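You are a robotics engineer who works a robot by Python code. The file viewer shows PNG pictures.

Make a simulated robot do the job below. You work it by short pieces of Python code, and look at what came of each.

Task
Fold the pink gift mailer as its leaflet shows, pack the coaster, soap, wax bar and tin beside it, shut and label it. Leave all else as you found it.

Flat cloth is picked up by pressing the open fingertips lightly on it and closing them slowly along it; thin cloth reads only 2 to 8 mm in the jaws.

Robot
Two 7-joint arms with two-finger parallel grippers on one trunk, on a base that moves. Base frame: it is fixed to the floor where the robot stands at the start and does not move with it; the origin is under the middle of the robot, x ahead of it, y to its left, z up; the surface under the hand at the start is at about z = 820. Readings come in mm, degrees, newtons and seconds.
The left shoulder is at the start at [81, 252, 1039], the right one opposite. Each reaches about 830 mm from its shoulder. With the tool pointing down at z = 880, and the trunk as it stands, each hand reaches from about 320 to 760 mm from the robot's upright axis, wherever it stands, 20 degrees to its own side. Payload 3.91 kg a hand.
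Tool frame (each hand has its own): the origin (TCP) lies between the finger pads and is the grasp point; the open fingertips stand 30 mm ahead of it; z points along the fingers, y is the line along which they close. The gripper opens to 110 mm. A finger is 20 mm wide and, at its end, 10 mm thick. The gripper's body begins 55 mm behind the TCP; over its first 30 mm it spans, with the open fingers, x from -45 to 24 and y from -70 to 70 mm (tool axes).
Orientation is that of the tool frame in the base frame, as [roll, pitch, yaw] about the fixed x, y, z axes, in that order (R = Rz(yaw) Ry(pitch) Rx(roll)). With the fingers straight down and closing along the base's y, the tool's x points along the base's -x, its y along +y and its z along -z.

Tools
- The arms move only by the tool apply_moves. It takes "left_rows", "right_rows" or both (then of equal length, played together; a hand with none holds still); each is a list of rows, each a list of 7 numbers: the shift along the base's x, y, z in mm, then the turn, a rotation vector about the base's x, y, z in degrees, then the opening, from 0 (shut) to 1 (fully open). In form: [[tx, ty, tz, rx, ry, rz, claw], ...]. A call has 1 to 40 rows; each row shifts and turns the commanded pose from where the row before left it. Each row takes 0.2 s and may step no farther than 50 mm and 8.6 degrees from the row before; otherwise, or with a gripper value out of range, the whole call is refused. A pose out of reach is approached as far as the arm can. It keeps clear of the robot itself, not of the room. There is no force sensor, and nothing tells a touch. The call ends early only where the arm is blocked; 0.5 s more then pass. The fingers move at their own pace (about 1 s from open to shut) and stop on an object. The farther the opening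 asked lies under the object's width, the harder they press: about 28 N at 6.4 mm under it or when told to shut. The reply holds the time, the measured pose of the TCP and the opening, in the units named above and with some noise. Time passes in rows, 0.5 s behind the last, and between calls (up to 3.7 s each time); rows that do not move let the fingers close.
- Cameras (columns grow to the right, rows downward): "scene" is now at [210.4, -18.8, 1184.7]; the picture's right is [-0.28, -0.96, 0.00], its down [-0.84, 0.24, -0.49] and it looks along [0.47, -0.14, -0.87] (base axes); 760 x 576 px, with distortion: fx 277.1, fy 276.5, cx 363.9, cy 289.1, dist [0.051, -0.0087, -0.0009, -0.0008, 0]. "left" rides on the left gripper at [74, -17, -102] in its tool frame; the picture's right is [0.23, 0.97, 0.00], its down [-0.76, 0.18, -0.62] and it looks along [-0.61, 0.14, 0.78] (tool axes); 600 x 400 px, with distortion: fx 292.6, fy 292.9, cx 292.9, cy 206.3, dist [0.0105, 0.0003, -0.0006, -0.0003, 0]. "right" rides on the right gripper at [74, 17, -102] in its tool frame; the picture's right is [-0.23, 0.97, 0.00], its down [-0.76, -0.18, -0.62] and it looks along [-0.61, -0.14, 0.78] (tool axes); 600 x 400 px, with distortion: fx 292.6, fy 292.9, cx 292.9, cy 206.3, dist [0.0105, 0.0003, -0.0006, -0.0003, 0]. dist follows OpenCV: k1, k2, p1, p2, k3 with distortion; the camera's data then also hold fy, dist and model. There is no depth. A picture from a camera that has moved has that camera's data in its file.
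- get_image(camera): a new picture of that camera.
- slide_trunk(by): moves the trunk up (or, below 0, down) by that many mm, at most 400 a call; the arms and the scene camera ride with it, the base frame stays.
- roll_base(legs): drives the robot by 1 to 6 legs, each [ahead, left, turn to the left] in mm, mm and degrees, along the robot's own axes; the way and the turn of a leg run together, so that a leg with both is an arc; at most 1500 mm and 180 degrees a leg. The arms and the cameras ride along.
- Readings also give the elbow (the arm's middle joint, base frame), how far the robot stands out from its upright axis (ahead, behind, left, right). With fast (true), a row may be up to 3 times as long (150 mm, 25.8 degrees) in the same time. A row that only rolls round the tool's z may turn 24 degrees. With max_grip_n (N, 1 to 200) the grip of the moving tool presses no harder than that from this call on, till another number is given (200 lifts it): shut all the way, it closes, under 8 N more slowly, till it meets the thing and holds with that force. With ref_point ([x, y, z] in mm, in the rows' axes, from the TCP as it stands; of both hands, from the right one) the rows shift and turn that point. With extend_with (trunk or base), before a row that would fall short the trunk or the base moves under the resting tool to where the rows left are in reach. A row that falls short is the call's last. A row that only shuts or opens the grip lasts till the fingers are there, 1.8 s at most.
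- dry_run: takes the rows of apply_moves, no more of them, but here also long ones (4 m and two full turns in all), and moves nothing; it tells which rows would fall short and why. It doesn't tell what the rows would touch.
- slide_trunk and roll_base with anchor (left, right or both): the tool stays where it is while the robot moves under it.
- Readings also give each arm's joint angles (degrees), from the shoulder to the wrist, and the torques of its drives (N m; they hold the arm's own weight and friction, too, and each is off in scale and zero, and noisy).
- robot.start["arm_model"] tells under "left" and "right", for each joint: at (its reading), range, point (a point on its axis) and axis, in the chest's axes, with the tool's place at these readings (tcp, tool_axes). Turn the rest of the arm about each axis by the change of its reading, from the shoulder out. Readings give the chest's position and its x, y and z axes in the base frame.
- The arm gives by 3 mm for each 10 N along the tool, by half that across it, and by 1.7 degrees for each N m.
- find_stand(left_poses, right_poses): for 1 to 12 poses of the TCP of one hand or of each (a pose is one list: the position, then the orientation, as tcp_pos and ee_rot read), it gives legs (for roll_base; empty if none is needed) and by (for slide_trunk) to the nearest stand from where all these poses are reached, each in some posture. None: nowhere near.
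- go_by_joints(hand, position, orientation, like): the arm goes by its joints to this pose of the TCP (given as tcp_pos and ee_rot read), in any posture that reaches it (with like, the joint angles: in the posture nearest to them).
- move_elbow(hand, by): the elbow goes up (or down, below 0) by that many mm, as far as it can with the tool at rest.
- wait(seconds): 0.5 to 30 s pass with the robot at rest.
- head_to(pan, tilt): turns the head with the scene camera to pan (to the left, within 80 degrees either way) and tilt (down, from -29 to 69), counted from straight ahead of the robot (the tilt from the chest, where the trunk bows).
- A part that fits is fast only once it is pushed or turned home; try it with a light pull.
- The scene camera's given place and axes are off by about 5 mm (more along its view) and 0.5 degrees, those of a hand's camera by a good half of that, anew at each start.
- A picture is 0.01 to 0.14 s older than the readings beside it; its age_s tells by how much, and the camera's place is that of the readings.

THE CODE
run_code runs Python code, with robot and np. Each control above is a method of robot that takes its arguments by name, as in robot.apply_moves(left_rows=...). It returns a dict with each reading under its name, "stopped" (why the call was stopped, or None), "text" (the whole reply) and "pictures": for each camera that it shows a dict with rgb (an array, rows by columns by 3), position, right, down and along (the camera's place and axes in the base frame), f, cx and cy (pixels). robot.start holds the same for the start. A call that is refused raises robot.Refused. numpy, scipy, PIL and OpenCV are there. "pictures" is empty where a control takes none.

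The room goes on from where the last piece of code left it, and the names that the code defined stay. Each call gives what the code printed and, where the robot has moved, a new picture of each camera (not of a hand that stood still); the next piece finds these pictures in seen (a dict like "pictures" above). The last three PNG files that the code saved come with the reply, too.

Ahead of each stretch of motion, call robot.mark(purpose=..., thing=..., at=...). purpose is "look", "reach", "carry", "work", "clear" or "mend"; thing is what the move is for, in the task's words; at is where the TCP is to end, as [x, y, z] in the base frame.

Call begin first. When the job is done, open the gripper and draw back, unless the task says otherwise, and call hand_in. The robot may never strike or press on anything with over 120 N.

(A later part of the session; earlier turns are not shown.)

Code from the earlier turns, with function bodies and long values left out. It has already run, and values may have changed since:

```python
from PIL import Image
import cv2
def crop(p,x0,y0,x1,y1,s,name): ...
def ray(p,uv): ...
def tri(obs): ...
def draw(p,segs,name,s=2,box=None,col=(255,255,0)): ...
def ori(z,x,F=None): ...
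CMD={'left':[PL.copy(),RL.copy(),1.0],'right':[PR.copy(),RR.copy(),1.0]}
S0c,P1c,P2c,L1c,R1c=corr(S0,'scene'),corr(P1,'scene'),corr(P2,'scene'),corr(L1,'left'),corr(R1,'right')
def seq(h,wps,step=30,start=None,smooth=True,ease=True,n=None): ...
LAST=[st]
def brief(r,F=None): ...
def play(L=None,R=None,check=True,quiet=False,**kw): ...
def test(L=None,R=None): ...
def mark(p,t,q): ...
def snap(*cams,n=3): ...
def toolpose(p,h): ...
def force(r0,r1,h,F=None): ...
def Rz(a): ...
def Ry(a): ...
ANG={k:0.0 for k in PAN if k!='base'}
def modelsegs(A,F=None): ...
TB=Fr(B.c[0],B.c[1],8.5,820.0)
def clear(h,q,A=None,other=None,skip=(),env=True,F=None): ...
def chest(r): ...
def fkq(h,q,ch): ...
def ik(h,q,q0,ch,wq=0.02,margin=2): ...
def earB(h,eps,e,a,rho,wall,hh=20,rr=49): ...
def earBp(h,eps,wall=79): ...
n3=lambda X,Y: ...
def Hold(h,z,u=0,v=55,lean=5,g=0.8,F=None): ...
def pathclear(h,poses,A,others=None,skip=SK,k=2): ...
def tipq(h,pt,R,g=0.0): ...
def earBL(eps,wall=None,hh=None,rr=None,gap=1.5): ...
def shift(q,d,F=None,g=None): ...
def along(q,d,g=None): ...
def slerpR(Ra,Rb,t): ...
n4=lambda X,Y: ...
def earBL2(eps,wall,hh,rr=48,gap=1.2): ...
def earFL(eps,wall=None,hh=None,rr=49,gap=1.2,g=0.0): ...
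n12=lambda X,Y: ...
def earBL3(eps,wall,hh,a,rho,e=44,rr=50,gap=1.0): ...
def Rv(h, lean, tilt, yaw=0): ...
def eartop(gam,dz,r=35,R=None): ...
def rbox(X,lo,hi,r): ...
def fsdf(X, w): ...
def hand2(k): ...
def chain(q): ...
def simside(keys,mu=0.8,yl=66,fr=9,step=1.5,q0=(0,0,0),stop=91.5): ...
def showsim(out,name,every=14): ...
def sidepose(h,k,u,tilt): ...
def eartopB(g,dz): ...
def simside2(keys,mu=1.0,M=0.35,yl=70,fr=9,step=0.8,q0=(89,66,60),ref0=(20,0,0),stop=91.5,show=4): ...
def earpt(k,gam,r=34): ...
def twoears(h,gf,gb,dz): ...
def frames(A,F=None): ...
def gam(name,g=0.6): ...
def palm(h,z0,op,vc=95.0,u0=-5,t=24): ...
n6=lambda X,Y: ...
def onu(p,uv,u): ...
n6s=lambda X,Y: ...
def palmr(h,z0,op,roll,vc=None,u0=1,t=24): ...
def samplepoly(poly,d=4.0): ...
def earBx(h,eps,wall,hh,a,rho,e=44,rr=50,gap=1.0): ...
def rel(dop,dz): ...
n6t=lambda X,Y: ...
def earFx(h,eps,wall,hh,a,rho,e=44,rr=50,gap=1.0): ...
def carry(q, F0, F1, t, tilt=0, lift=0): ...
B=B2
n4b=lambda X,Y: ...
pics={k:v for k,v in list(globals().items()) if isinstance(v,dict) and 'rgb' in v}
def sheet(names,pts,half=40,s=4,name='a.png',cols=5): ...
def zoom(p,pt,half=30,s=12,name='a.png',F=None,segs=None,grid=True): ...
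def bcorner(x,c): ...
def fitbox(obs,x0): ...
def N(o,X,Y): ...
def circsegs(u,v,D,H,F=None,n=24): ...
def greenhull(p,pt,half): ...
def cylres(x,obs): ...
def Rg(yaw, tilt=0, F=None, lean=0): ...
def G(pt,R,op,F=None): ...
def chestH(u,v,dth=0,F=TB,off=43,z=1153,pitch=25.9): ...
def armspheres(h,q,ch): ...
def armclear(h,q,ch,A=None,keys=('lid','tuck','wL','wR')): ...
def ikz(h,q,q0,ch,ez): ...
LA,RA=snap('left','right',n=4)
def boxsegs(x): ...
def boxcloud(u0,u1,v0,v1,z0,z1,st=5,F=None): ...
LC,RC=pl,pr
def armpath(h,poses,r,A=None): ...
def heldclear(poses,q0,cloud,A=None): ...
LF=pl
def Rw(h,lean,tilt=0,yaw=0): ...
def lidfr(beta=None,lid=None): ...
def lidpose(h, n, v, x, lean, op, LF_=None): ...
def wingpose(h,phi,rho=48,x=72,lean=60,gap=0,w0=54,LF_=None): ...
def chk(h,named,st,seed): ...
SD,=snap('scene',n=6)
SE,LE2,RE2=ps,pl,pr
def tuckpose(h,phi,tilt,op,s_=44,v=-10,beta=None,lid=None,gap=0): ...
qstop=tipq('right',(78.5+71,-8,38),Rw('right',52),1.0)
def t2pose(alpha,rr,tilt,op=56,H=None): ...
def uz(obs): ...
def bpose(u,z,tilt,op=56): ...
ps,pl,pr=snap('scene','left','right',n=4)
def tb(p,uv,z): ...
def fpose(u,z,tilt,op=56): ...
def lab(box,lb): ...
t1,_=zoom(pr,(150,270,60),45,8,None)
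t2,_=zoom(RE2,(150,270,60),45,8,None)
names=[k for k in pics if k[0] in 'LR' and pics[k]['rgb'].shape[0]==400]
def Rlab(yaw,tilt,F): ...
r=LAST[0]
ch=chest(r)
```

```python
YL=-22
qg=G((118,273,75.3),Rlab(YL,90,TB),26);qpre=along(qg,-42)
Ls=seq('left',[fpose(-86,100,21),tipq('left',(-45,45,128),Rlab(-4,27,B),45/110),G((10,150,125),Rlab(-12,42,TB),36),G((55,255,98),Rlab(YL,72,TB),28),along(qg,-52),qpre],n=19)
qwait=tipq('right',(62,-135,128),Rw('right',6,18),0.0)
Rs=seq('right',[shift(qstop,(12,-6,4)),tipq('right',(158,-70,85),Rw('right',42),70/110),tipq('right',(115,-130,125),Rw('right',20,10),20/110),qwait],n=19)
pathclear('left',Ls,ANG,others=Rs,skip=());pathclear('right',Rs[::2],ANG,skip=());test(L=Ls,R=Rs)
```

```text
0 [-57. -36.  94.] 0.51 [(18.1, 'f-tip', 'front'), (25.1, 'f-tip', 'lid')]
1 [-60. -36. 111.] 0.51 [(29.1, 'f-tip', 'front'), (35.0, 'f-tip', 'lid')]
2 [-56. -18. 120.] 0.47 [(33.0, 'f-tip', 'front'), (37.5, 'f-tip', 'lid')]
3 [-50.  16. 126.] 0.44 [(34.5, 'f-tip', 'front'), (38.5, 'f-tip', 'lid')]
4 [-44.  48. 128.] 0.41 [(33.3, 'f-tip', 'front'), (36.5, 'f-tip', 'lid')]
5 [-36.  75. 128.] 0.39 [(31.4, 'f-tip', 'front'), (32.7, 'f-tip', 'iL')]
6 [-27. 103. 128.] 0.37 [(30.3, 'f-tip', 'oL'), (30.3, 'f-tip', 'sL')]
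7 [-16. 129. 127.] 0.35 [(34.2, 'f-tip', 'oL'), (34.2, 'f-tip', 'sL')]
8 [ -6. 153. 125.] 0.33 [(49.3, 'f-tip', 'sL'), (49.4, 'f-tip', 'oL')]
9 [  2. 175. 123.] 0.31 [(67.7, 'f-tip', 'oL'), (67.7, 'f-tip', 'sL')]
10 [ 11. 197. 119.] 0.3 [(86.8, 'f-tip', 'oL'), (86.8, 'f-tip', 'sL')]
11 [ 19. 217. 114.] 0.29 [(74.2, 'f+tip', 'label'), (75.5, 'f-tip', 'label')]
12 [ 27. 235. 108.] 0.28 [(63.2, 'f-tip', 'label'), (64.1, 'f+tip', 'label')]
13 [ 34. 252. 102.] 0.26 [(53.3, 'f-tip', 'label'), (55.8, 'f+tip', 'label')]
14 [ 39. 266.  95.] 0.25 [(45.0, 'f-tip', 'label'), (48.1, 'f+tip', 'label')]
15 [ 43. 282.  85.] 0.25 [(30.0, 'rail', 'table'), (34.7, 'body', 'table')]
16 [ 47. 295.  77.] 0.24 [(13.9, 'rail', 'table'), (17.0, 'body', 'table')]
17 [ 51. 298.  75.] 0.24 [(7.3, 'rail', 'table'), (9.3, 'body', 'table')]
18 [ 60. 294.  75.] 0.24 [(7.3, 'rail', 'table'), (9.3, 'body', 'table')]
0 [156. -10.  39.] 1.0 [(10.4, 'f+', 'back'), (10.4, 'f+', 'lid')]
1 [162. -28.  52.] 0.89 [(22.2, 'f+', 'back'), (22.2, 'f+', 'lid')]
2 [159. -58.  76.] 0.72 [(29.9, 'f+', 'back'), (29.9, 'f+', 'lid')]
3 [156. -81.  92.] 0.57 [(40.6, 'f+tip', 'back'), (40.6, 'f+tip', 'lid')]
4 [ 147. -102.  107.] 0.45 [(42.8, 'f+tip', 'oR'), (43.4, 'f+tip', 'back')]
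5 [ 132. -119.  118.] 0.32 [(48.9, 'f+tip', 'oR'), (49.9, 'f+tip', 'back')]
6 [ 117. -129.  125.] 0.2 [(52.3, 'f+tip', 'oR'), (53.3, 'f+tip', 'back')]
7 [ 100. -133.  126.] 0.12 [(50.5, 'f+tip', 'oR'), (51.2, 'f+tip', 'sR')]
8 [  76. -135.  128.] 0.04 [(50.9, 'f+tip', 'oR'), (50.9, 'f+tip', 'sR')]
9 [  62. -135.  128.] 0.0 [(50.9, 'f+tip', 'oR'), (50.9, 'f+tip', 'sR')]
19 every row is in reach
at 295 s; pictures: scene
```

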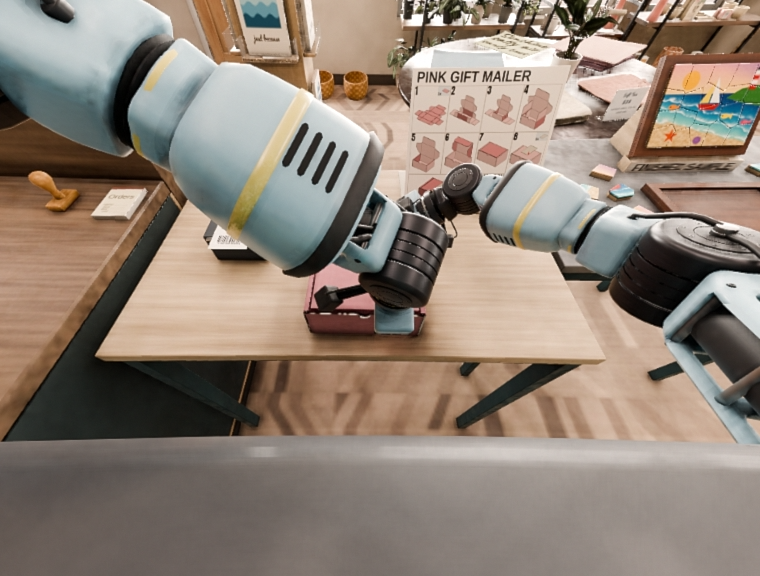

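```python
qpre=shift(along(qg,-38),(0,0,2))
Ls=seq('left',[fpose(-86,100,21),tipq('left',(-45,45,128),Rlab(-4,27,B),45/110),G((10,150,125),Rlab(-12,42,TB),36),G((52,258,100),Rlab(YL,72,TB),28),shift(along(qg,-52),(0,0,4)),qpre],n=19)
mark('reach','label',qg)
r=play(L=Ls,R=Rs,quiet=True);brief(r,TB)
ps,pl,pr=snap('scene','left','right',n=4);SF,LG,RG=ps,pl,pr
LABC=np.array([(103,311.3,75.5),(103.5,235.7,75.5),(217.3,235.2,76.5),(216.8,310.9,76.5)])
def quad(C,F=TB,c=(0,255,255)): return [(F.w(C[i]),F.w(C[(i+1)%4]),c) for i in range(4)]
draw(pl,quad(LABC),'a.png',2);draw(ps,modelsegs(ANG)+quad(LABC),'b.png',4,(180,180,460,360));draw(pr,modelsegs(ANG),'c.png',2)
```

```text
left tipB [ 83.3 286.   79.5] err [ 0.5 -1.3  2.3] rot [-0.1  0.1  0.1] w 27.1 q [94.5, 69.5, -113.4, 114.4, -69.1, -46.8, 51.2] tq [11.56, 4.55, 7.55, 3.27, -0.34, -0.49, -0.06]
right tipB [  74.  -142.6  128.5] err [ 0.9 -2.2  0.5] rot [ 0.1 -0.1 -0.3] w 0.1 q [141.4, 33.8, -121.4, 108.3, 89.3, -56.8, -16.4] tq [17.11, -0.13, 8.52, -2.64, -0.18, 0.15, -0.15]
t 299.7 stopped None chest [-0.6, -170.6, 1157.1] base [-44.0, -176.7, 8.6]
at 300 s; pictures: scene, right, left, a.png, b.png, c.png
```

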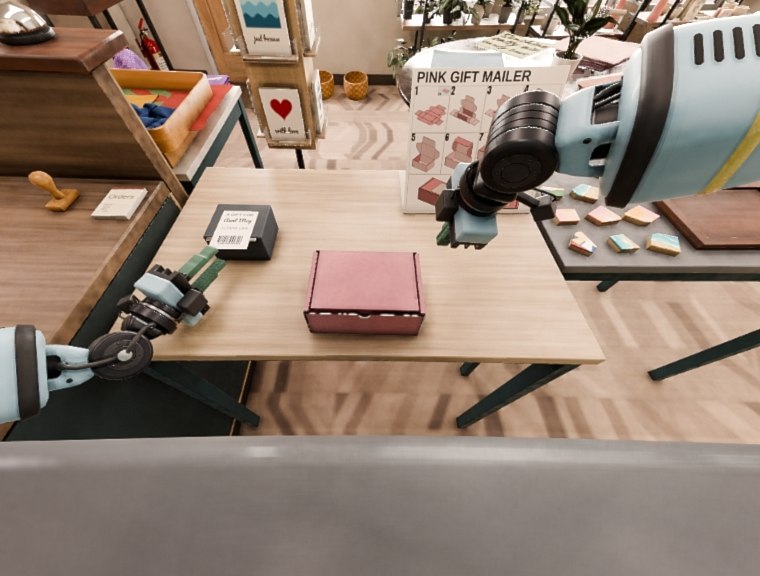

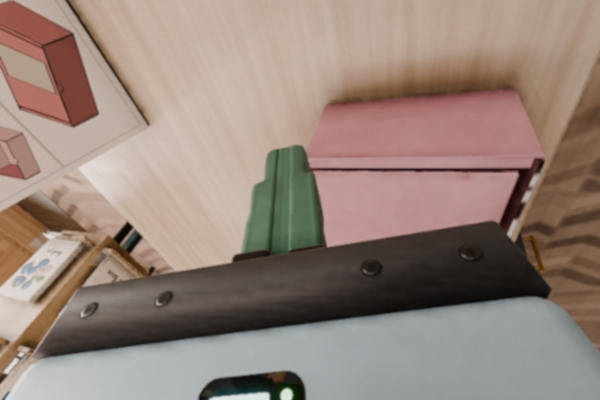

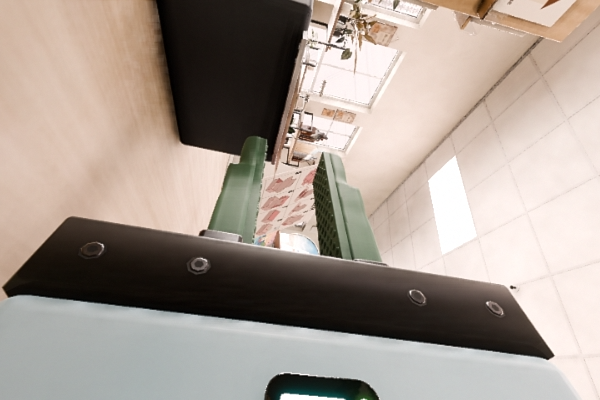

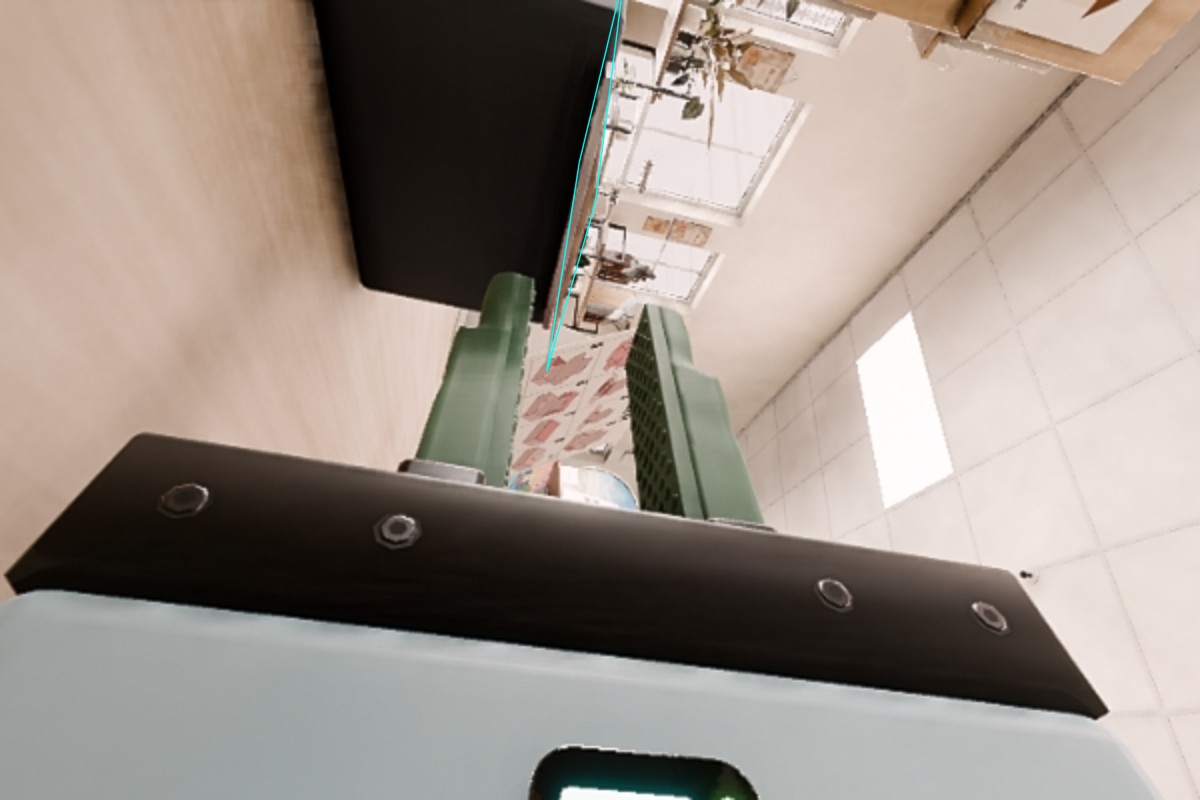

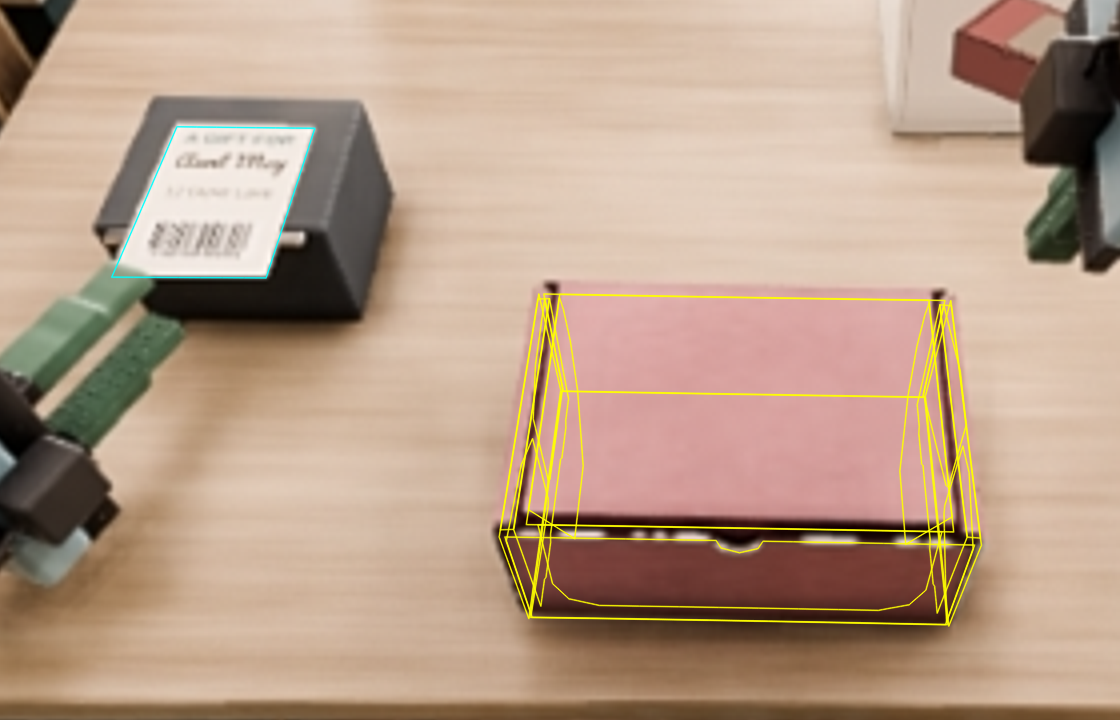

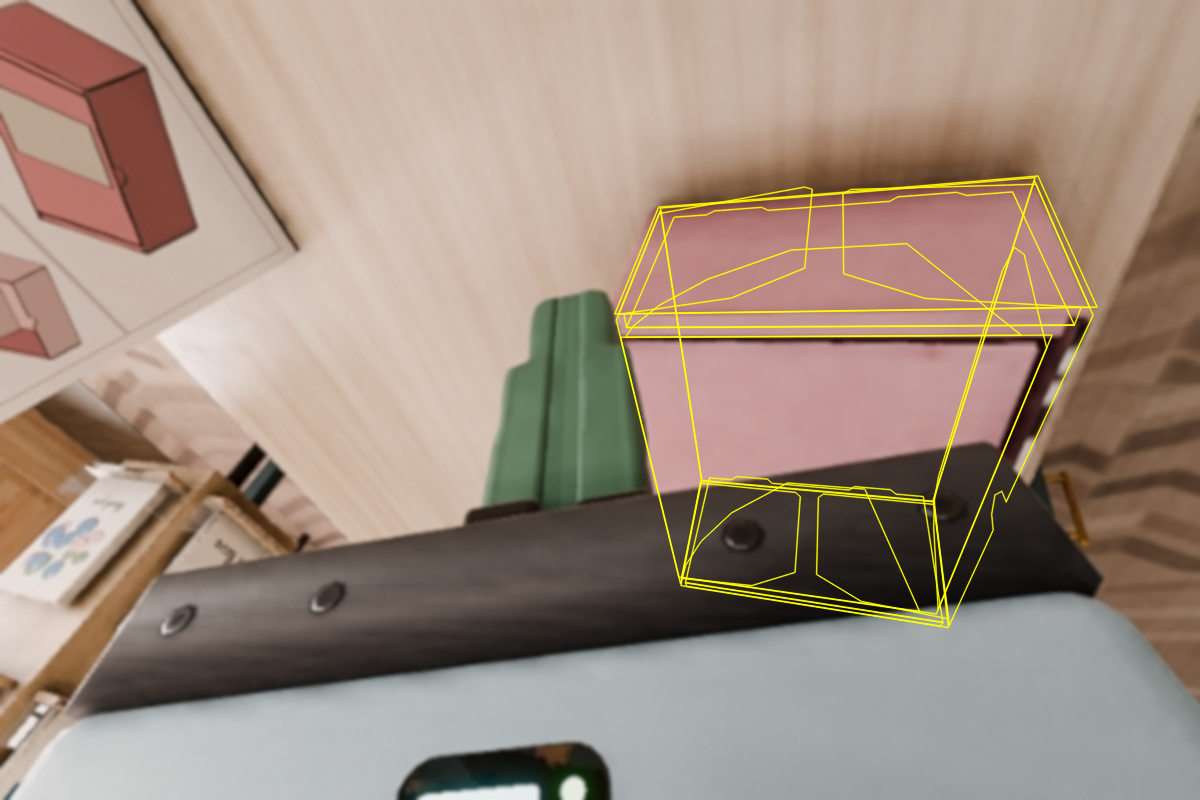

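```python
crop(pl,240,0,340,190,6,'a.png');gam('a.png',0.75)
o=B.l(np.array(pl['position']))
def onu(p,uv,u,F=TB):
    d=ray(p,np.array([uv],float))[0]@F.R;o=F.l(np.array(p['position']));return np.round(o+d*(u-o[0])/d[0],1)
P,R=toolpose(pl,'left');print('tip (camera frame)',TB.l(P+R@[0,0,30]),'cam',TB.l(np.array(pl['position'])))
print('bottom corner',onu(pl,(181,143),138))
```

```text
tip (camera frame) [ 86.34958816 287.37286988  78.89992001] cam [-11.22195954 406.50048275  62.55047565]
bottom corner [138.  217.2   1.6]
at 300 s; pictures: a.png
```

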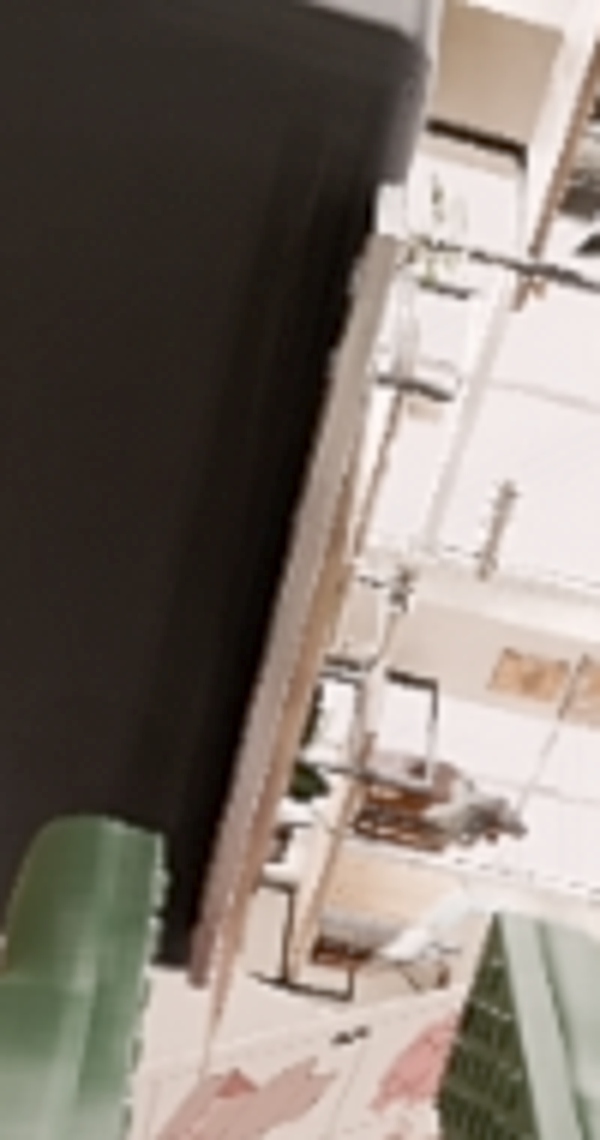

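```python
o6=(240,0,6)
for nm,xy,u in(('near-right',(205,1068),103.5),('near-right',(205,1068),106),('near-left',(350,560),103.5),('near-left',(350,560),106),('lip left',(397,238),129.5),('lip right',(205,985),129.5),('top left corner',(432,60),138.5)):
    print(nm,onu(pl,N(o6,*xy),u))
print(tri([(pl,N(o6,205,1068)),(ps,N((180,180,4),268,277))])[0].round(1),TB.l(tri([(pl,N(o6,205,1068)),(ps,N((180,180,4),268,277))])[0]))
```

```text
near-right [103.5 244.7  74.6]
near-right [106.  241.2  74.9]
near-left [103.5 315.3  74.8]
near-left [106.  313.3  75.1]
lip left [129.5 325.5  74.3]
lip right [129.5 226.1  74.5]
top left corner [138.5 334.5  74.2]
[492.5 142.6 893.9] [107.52993826 236.98590901  73.85390167]
at 300 s; pictures: none, as the robot has not moved
```

```python
qg=G((117.5,272.5,73.8),Rlab(YL,90,TB),20);qgc=(qg[0],qg[1],0.0)
mark('reach','label',qg)
r=play(L=[shift(along(qg,-26,24/110),(0,0,1)),along(qg,-12,22/110),along(qg,-3,20/110),qg,(qg[0],qg[1],8/110),qgc],quiet=True);brief(r,TB);r0=r
ps,pl=snap('scene','left',n=4);SG,LH=ps,pl
crop(pl,200,0,400,260,4,'a.png');gam('a.png',0.75);draw(ps,quad(LABC),'b.png',8,(170,190,290,290))
```

```text
left tipB [116.7 272.7  75.6] err [-0.8  0.2  1.9] rot [ 0.   0.1 -0. ] w 0.3 q [96.6, 64.0, -113.7, 109.2, -66.2, -46.2, 51.7] tq [12.92, 3.05, 7.63, 3.02, -0.39, -0.61, -0.01]
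right tipB [  73.8 -142.5  128.2] err [ 0.6 -2.1  0.2] rot [ 0.1 -0.1 -0.3] w 0.1 q [142.2, 33.5, -122.3, 108.4, 89.8, -56.1, -16.4] tq [16.84, 0.08, 8.39, -2.72, -0.25, 0.18, -0.1]
t 301.2 stopped None chest [-0.3, -170.5, 1156.7] base [-44.0, -176.7, 8.6]
at 301 s; pictures: scene, left, a.png, b.png
```

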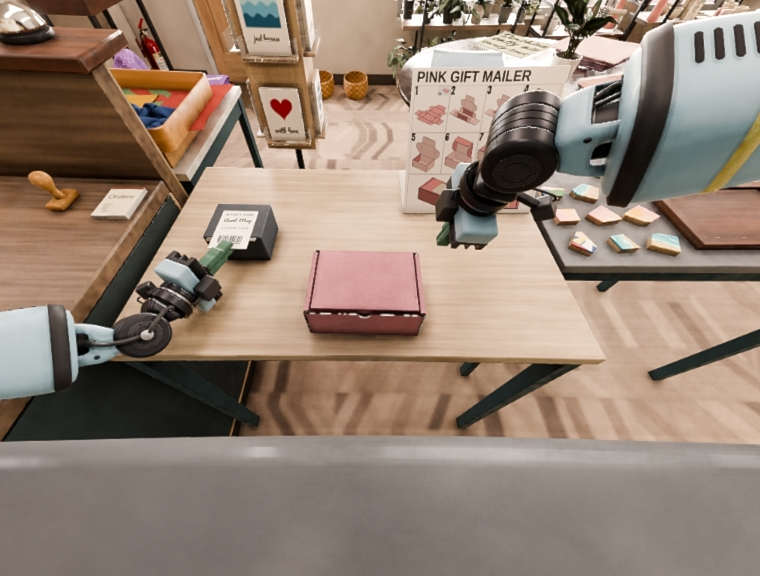

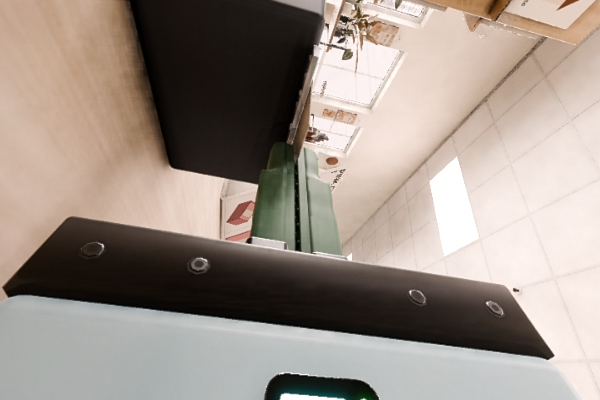

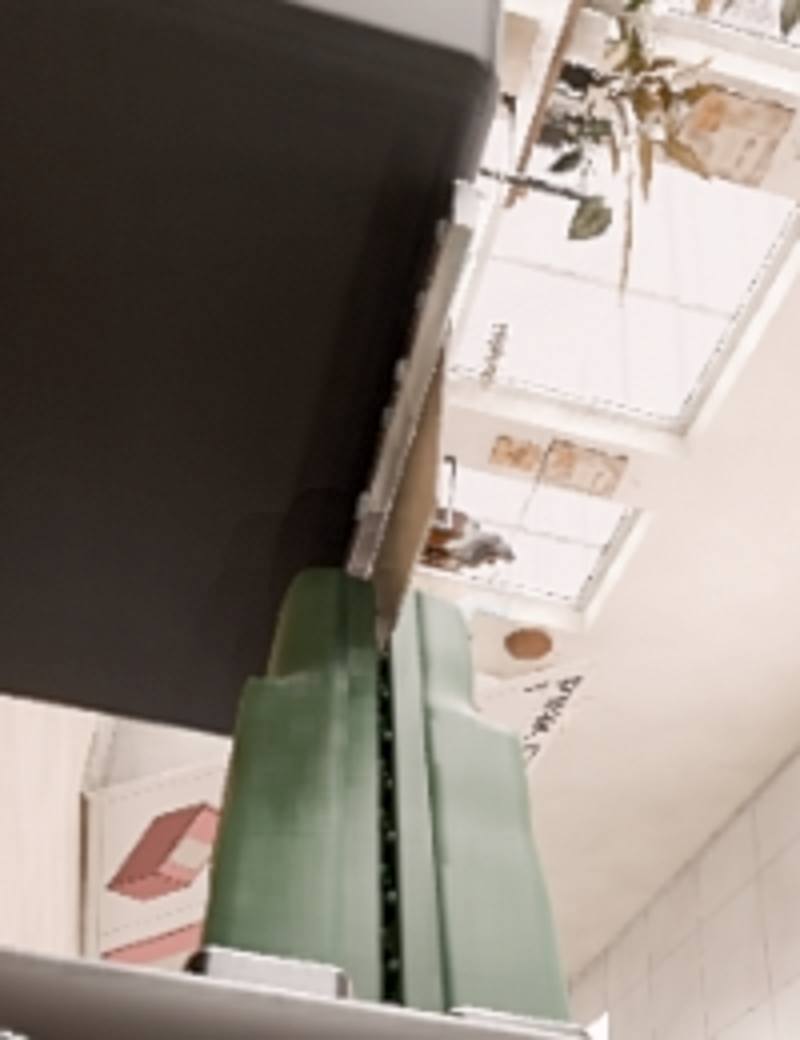

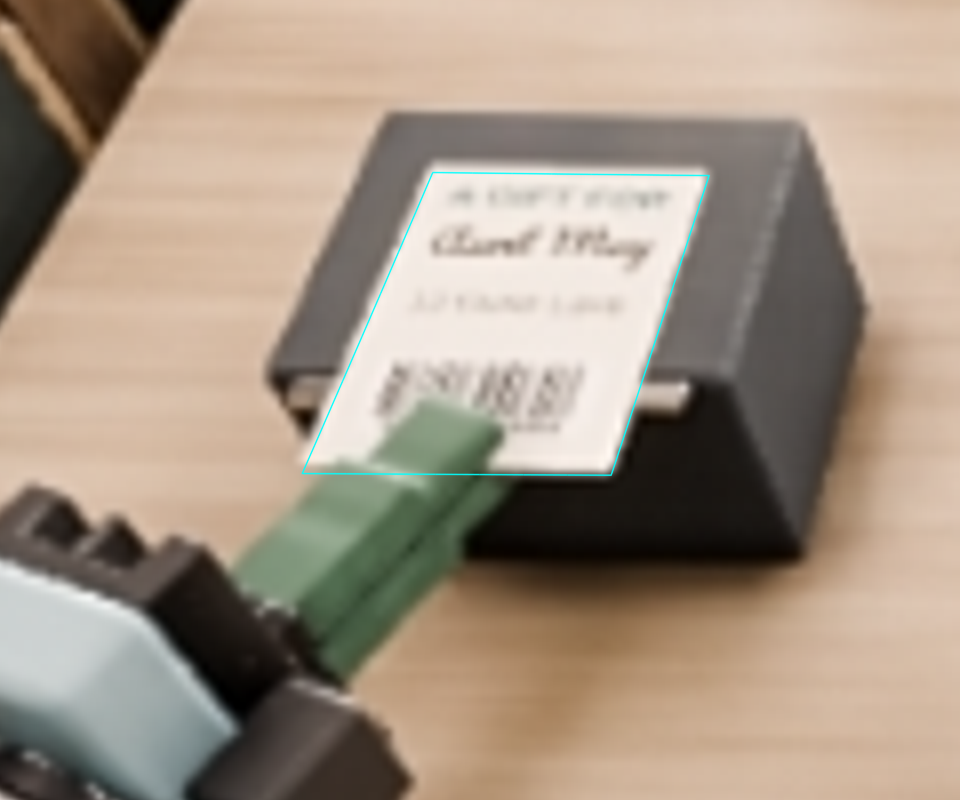

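```python
Ls=[shift(qgc,d,TB) for d in((-1,0,2),(-3,0,6),(-7,0,12),(-13,0,19),(-20,0,26))]
mark('work','label peeled off its dispenser',Ls[-1])
r=play(L=Ls,quiet=True);brief(r,TB);print(force(r0,r,'left',TB))
ps,pl,pr=snap('scene','left','right',n=4)
crop(pl,200,0,400,260,4,'a.png');gam('a.png',0.75);draw(ps,quad(LABC+[-20,0,26]),'b.png',8,(170,190,290,290))
```

```text
left tipB [ 94.8 272.7 100. ] err [-2.7  0.1  0.3] rot [0.1 0.2 0.1] w 0.3 q [98.1, 68.7, -113.0, 116.2, -63.3, -45.1, 47.0] tq [11.86, 2.97, 8.18, 2.69, -0.57, -0.47, 0.04]
right tipB [  73.6 -142.5  128.3] err [ 0.4 -2.1  0.3] rot [ 0.1 -0.1 -0.3] w 0.1 q [142.2, 33.5, -122.3, 108.4, 89.8, -56.1, -16.4] tq [16.78, -0.26, 8.4, -2.67, -0.3, 0.18, -0.09]
t 302.6 stopped None chest [-0.5, -170.6, 1156.7] base [-44.0, -176.7, 8.6]
[ 0.1 -0.3 -0.5]
at 303 s; pictures: scene, left, a.png, b.png
```

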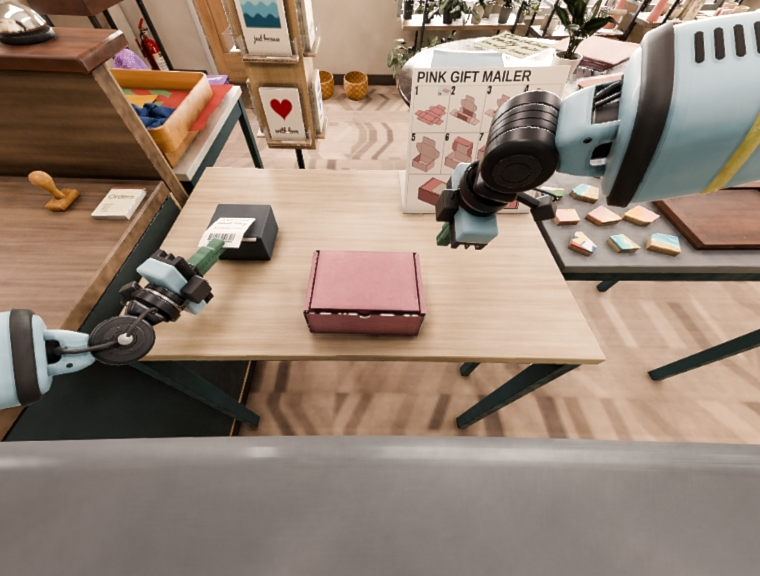

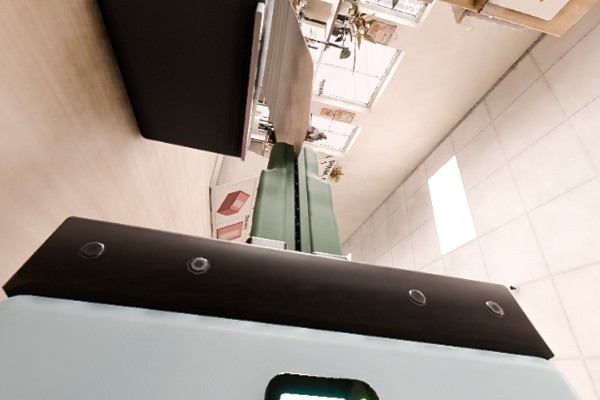

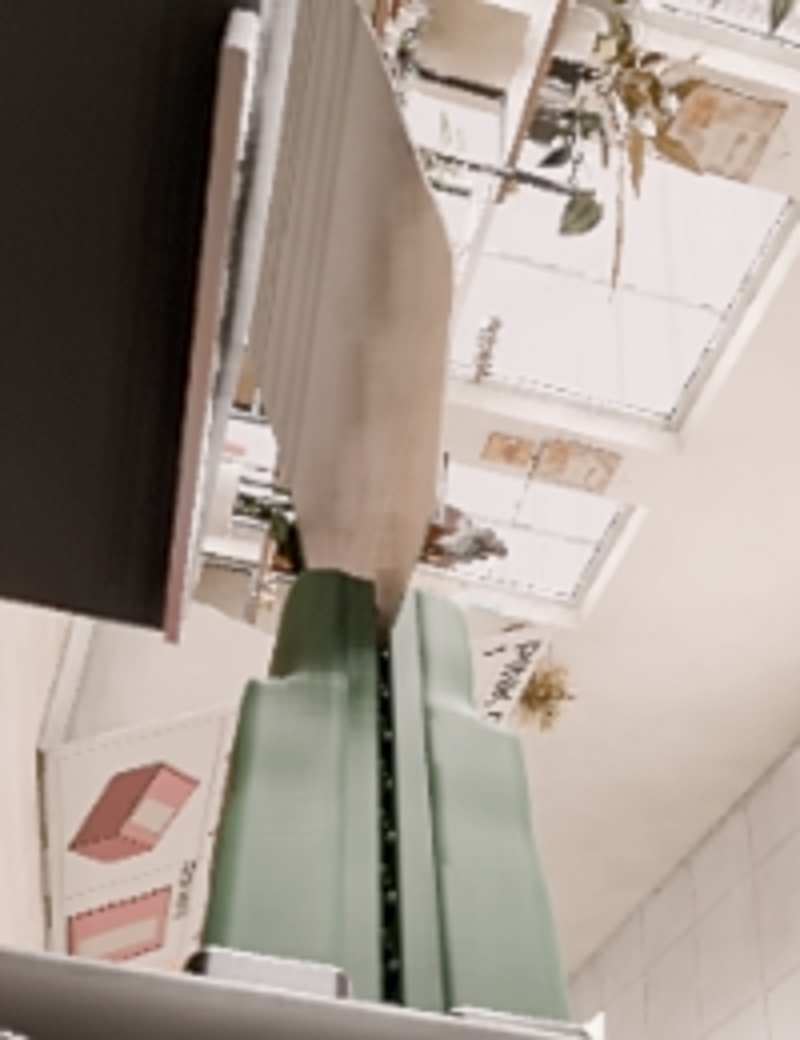

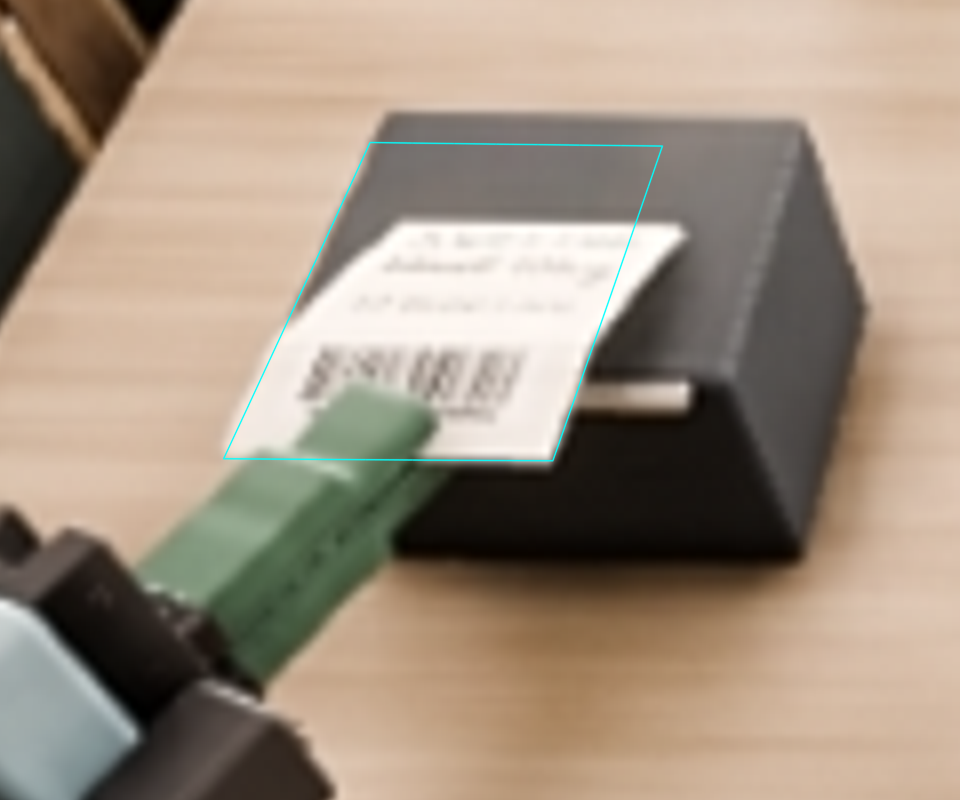

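```python
Rl=Rlab(YL,90,B)
q1=tipq('left',(10,150,168),Rl,0.0)
Ls=seq('left',[shift(qgc,(-35,-4,58),TB),G((55,225,160),Rlab(YL,90,TB),0),q1],n=9)
mark('carry','label',tipq('left',(-38,-20,98),Rl,0.0))
r=play(L=Ls)
ps,pl,pr=snap('scene','left','right',n=4)
crop(pl,150,0,400,260,4,'a.png');gam('a.png',0.75);crop(ps,190,190,330,320,7,'b.png')
```

```text
left tipB [  7.8 148.5 169. ] err [-2.2 -1.5  1.1] rot [0.1 0.2 0. ] w 0.3 q [102.8, 57.6, -113.4, 139.5, -38.9, -66.0, 17.3] tq [11.42, 1.43, 7.18, 4.04, -0.92, -0.1, 0.07]
right tipB [  62.8 -137.2  128.3] err [ 0.8 -2.2  0.3] rot [ 0.1 -0.1 -0.3] w 0.1 q [142.4, 33.6, -122.2, 108.5, 89.9, -56.2, -16.4] tq [16.34, -0.7, 8.31, -2.73, -0.3, 0.23, -0.11]
t 304.8 stopped None chest [-0.7, -169.9, 1154.2] base [-44.0, -176.7, 8.6]
at 305 s; pictures: scene, left, a.png, b.png
```

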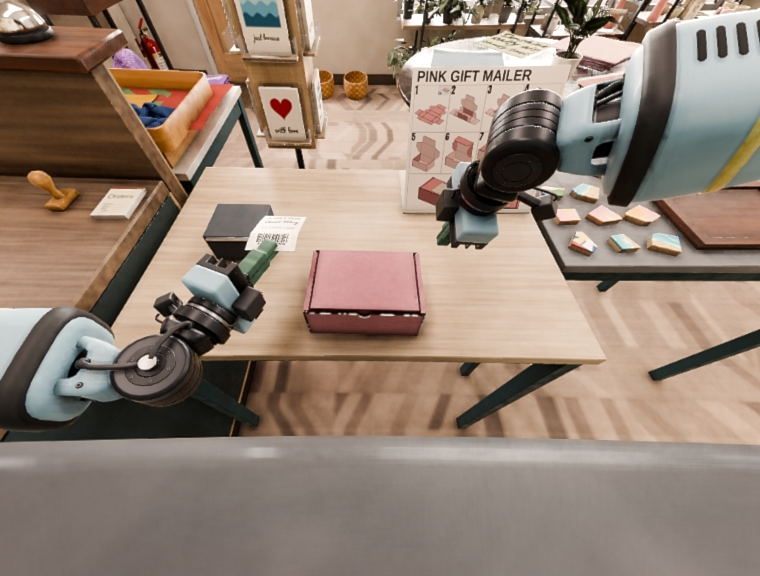

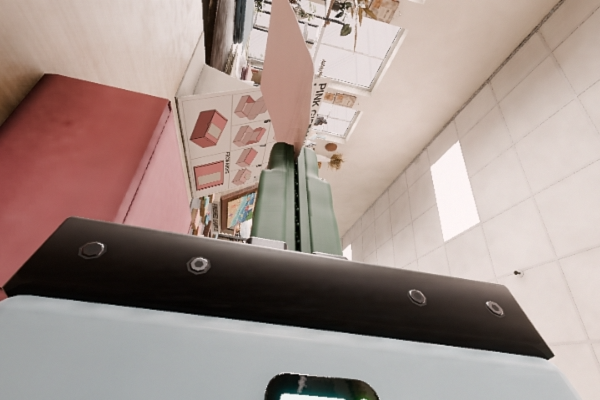

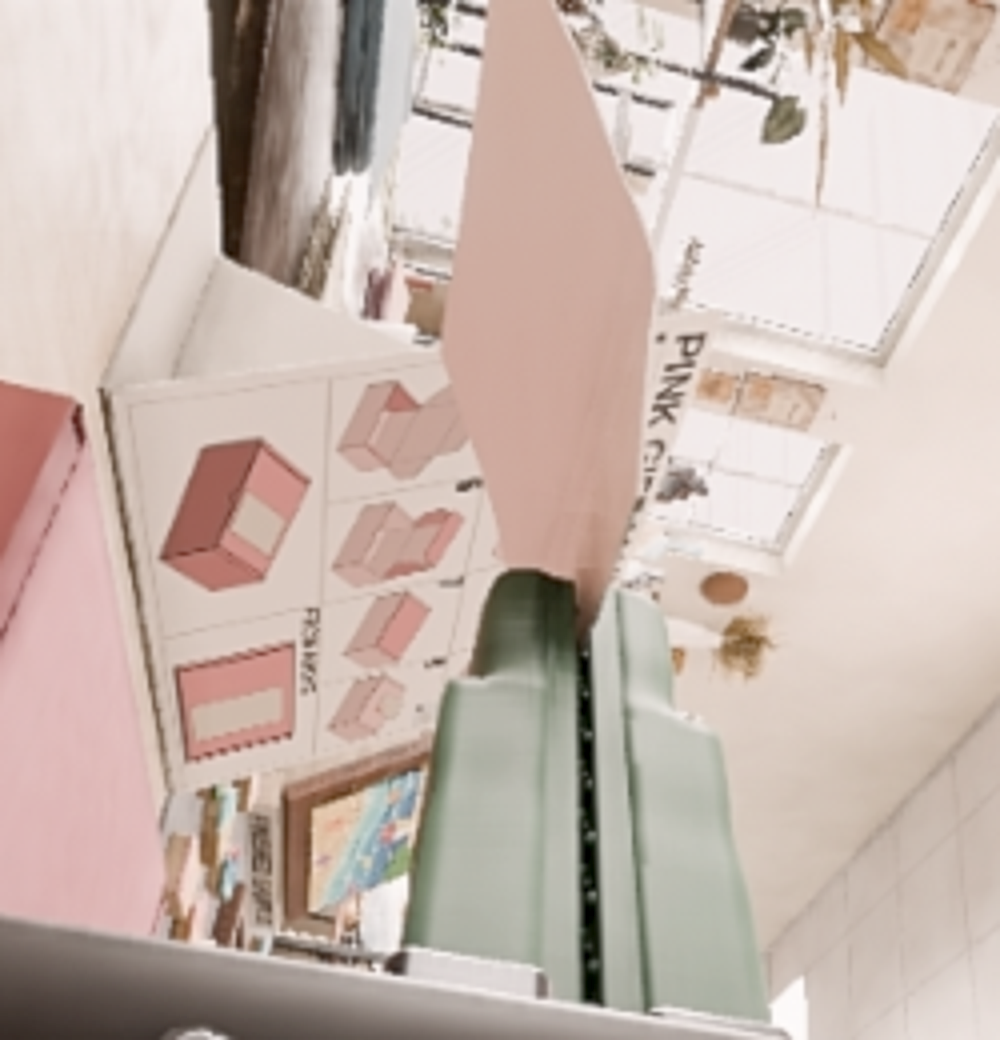

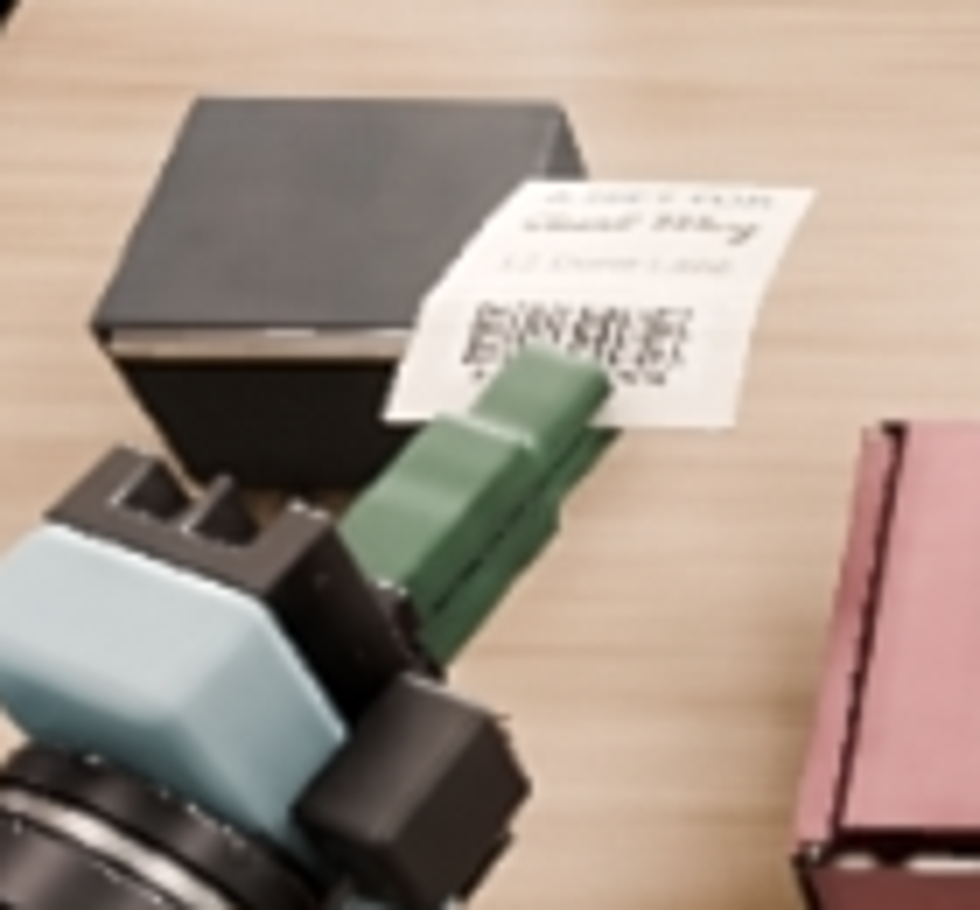

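```python
oL=(150,0,4);oS=(190,190,7)
P,R=toolpose(pl,'left');tp=B.l(P+R@[0,0,30]);print('tip',np.round(tp,1),'cmd',B.l(q1[0]+q1[1]@[0,0,30]))
FR,e=tri([(pl,N(oL,443,345)),(ps,N(oS,820,190))]);print('far-right',np.round(B.l(FR),1),e)
NL,e=tri([(pl,N(oL,640,505)),(ps,N(oS,382,418))]);print('near-left',np.round(B.l(NL),1),e)
print('near-left cam only',tb(pl,N(oL,640,505),tp[2]))
for z in(B.l(NL)[2],): print('near',tb(ps,N(oS,382,418),z),tb(ps,N(oS,736,427),z))
z=B.l(FR)[2];print('far',tb(ps,N(oS,527,180),z),tb(ps,N(oS,820,190),z))
crop(ps,295,240,435,340,8,'a.png');gam('a.png',0.8);SH,LI=ps,pl
```

```text
tip [ 10.4 148.5 167.7] cmd [ 10. 150. 168.]
far-right [107.6 110.9 142.1] [array([ 0.2, -0.1]), array([0.1, 0.1])]
near-left [ -3.3 188.3 168.7] [array([ 1.4, -0.9]), array([0.3, 0.3])]
near-left cam only [ -6.3 190.6 167.7]
near [ -2.6 188.9 168.7] [ -3.1 110.6 168.7]
far [109.1 189.  142.1] [107.8 111.1 142.1]
at 305 s; pictures: a.png
```

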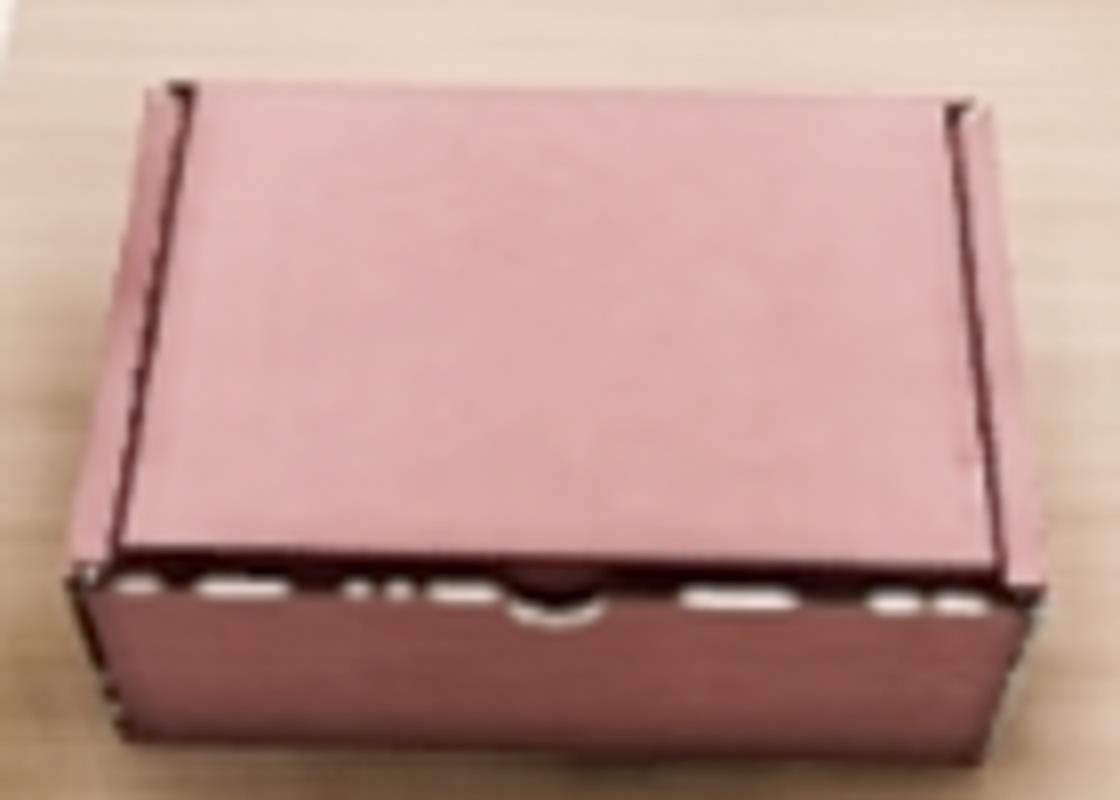

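```python
o8=(295,240,8)
for z in(81,83,85):
    C=np.array([tb(ps,N(o8,*xy),z) for xy in((197,84),(945,102),(992,567),(126,543))]);print(z,C[:,:2].tolist(),'w',C[0,1]-C[1,1],C[3,1]-C[2,1],'len',C[0,0]-C[3,0],'centre',C.mean(0)[:2])
crop(pr,290,130,560,260,5,'a.png');gam('a.png',0.8)
```

```text
81 [[81.1, 92.9], [79.0, -93.8], [-55.8, -92.7], [-53.5, 93.3]] w 186.7 186.0 len 134.6 centre [12.7   -0.075]
83 [[79.2, 92.4], [77.1, -93.4], [-57.0, -92.2], [-54.7, 92.9]] w 185.8 185.10000000000002 len 133.9 centre [11.15  -0.075]
85 [[77.3, 91.9], [75.3, -92.9], [-58.2, -91.8], [-55.9, 92.4]] w 184.8 184.2 len 133.2 centre [ 9.625 -0.1  ]
at 305 s; pictures: a.png
```

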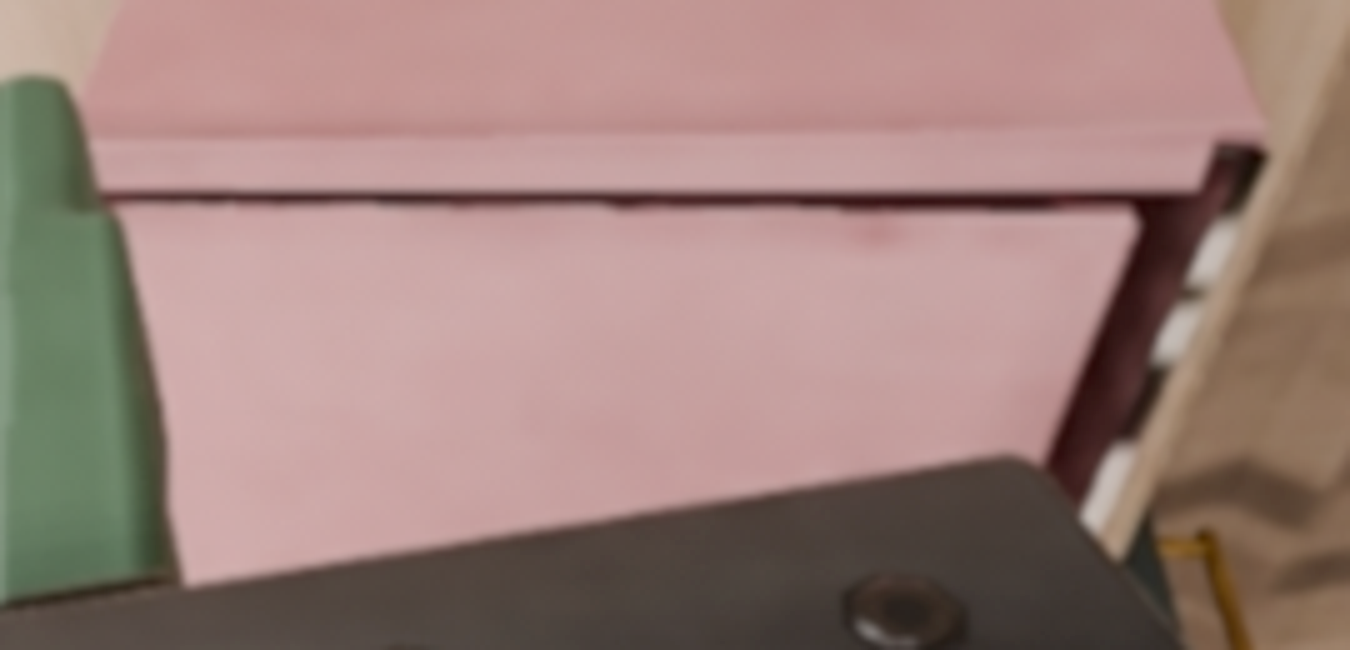

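```python
q2=tipq('left',(-33.5,-20,121),Rl,0.0)
Ls=seq('left',[tipq('left',(-16,70,150),Rl,0.0),tipq('left',(-31,-8,128),Rl,0.0),q2],n=11)
print(min(clear('left',q,ANG,other=tuple(CMD['right']))[0] for q in Ls))
r=play(L=Ls)
ps,pl,pr=snap('scene','left','right',n=4)
TG=np.array([(-49.5,18,82.3),(-49.5,-58,82.3),(64.5,-58,82.7),(64.5,18,82.7)])
draw(ps,quad(TG,B),'b.png',7,(295,225,445,350));draw(pl,quad(TG,B),'a.png',2);crop(pr,250,100,600,300,3,'c.png')
```

```text
(24.5, 'rail', 'oL')
left tipB [-34.6 -19.5 119.8] err [-1.1  0.5 -1.1] rot [0.1 0.2 0. ] w 0.3 q [89.6, 21.5, -110.7, 127.7, -37.9, -90.4, 6.8] tq [13.68, -0.65, 7.43, 4.68, -0.84, 0.0, 0.02]
right tipB [  63.4 -135.5  127. ] err [ 1.4 -0.5 -1. ] rot [ 0.1 -0.  -0.3] w 0.1 q [142.2, 33.5, -122.3, 108.4, 89.8, -56.1, -16.4] tq [17.65, 0.14, 8.55, -2.41, -0.22, 0.1, -0.16]
t 307.3 stopped None chest [-0.8, -169.9, 1154.6] base [-44.0, -176.7, 8.6]
at 307 s; pictures: scene, left, b.png, a.png, c.png
```

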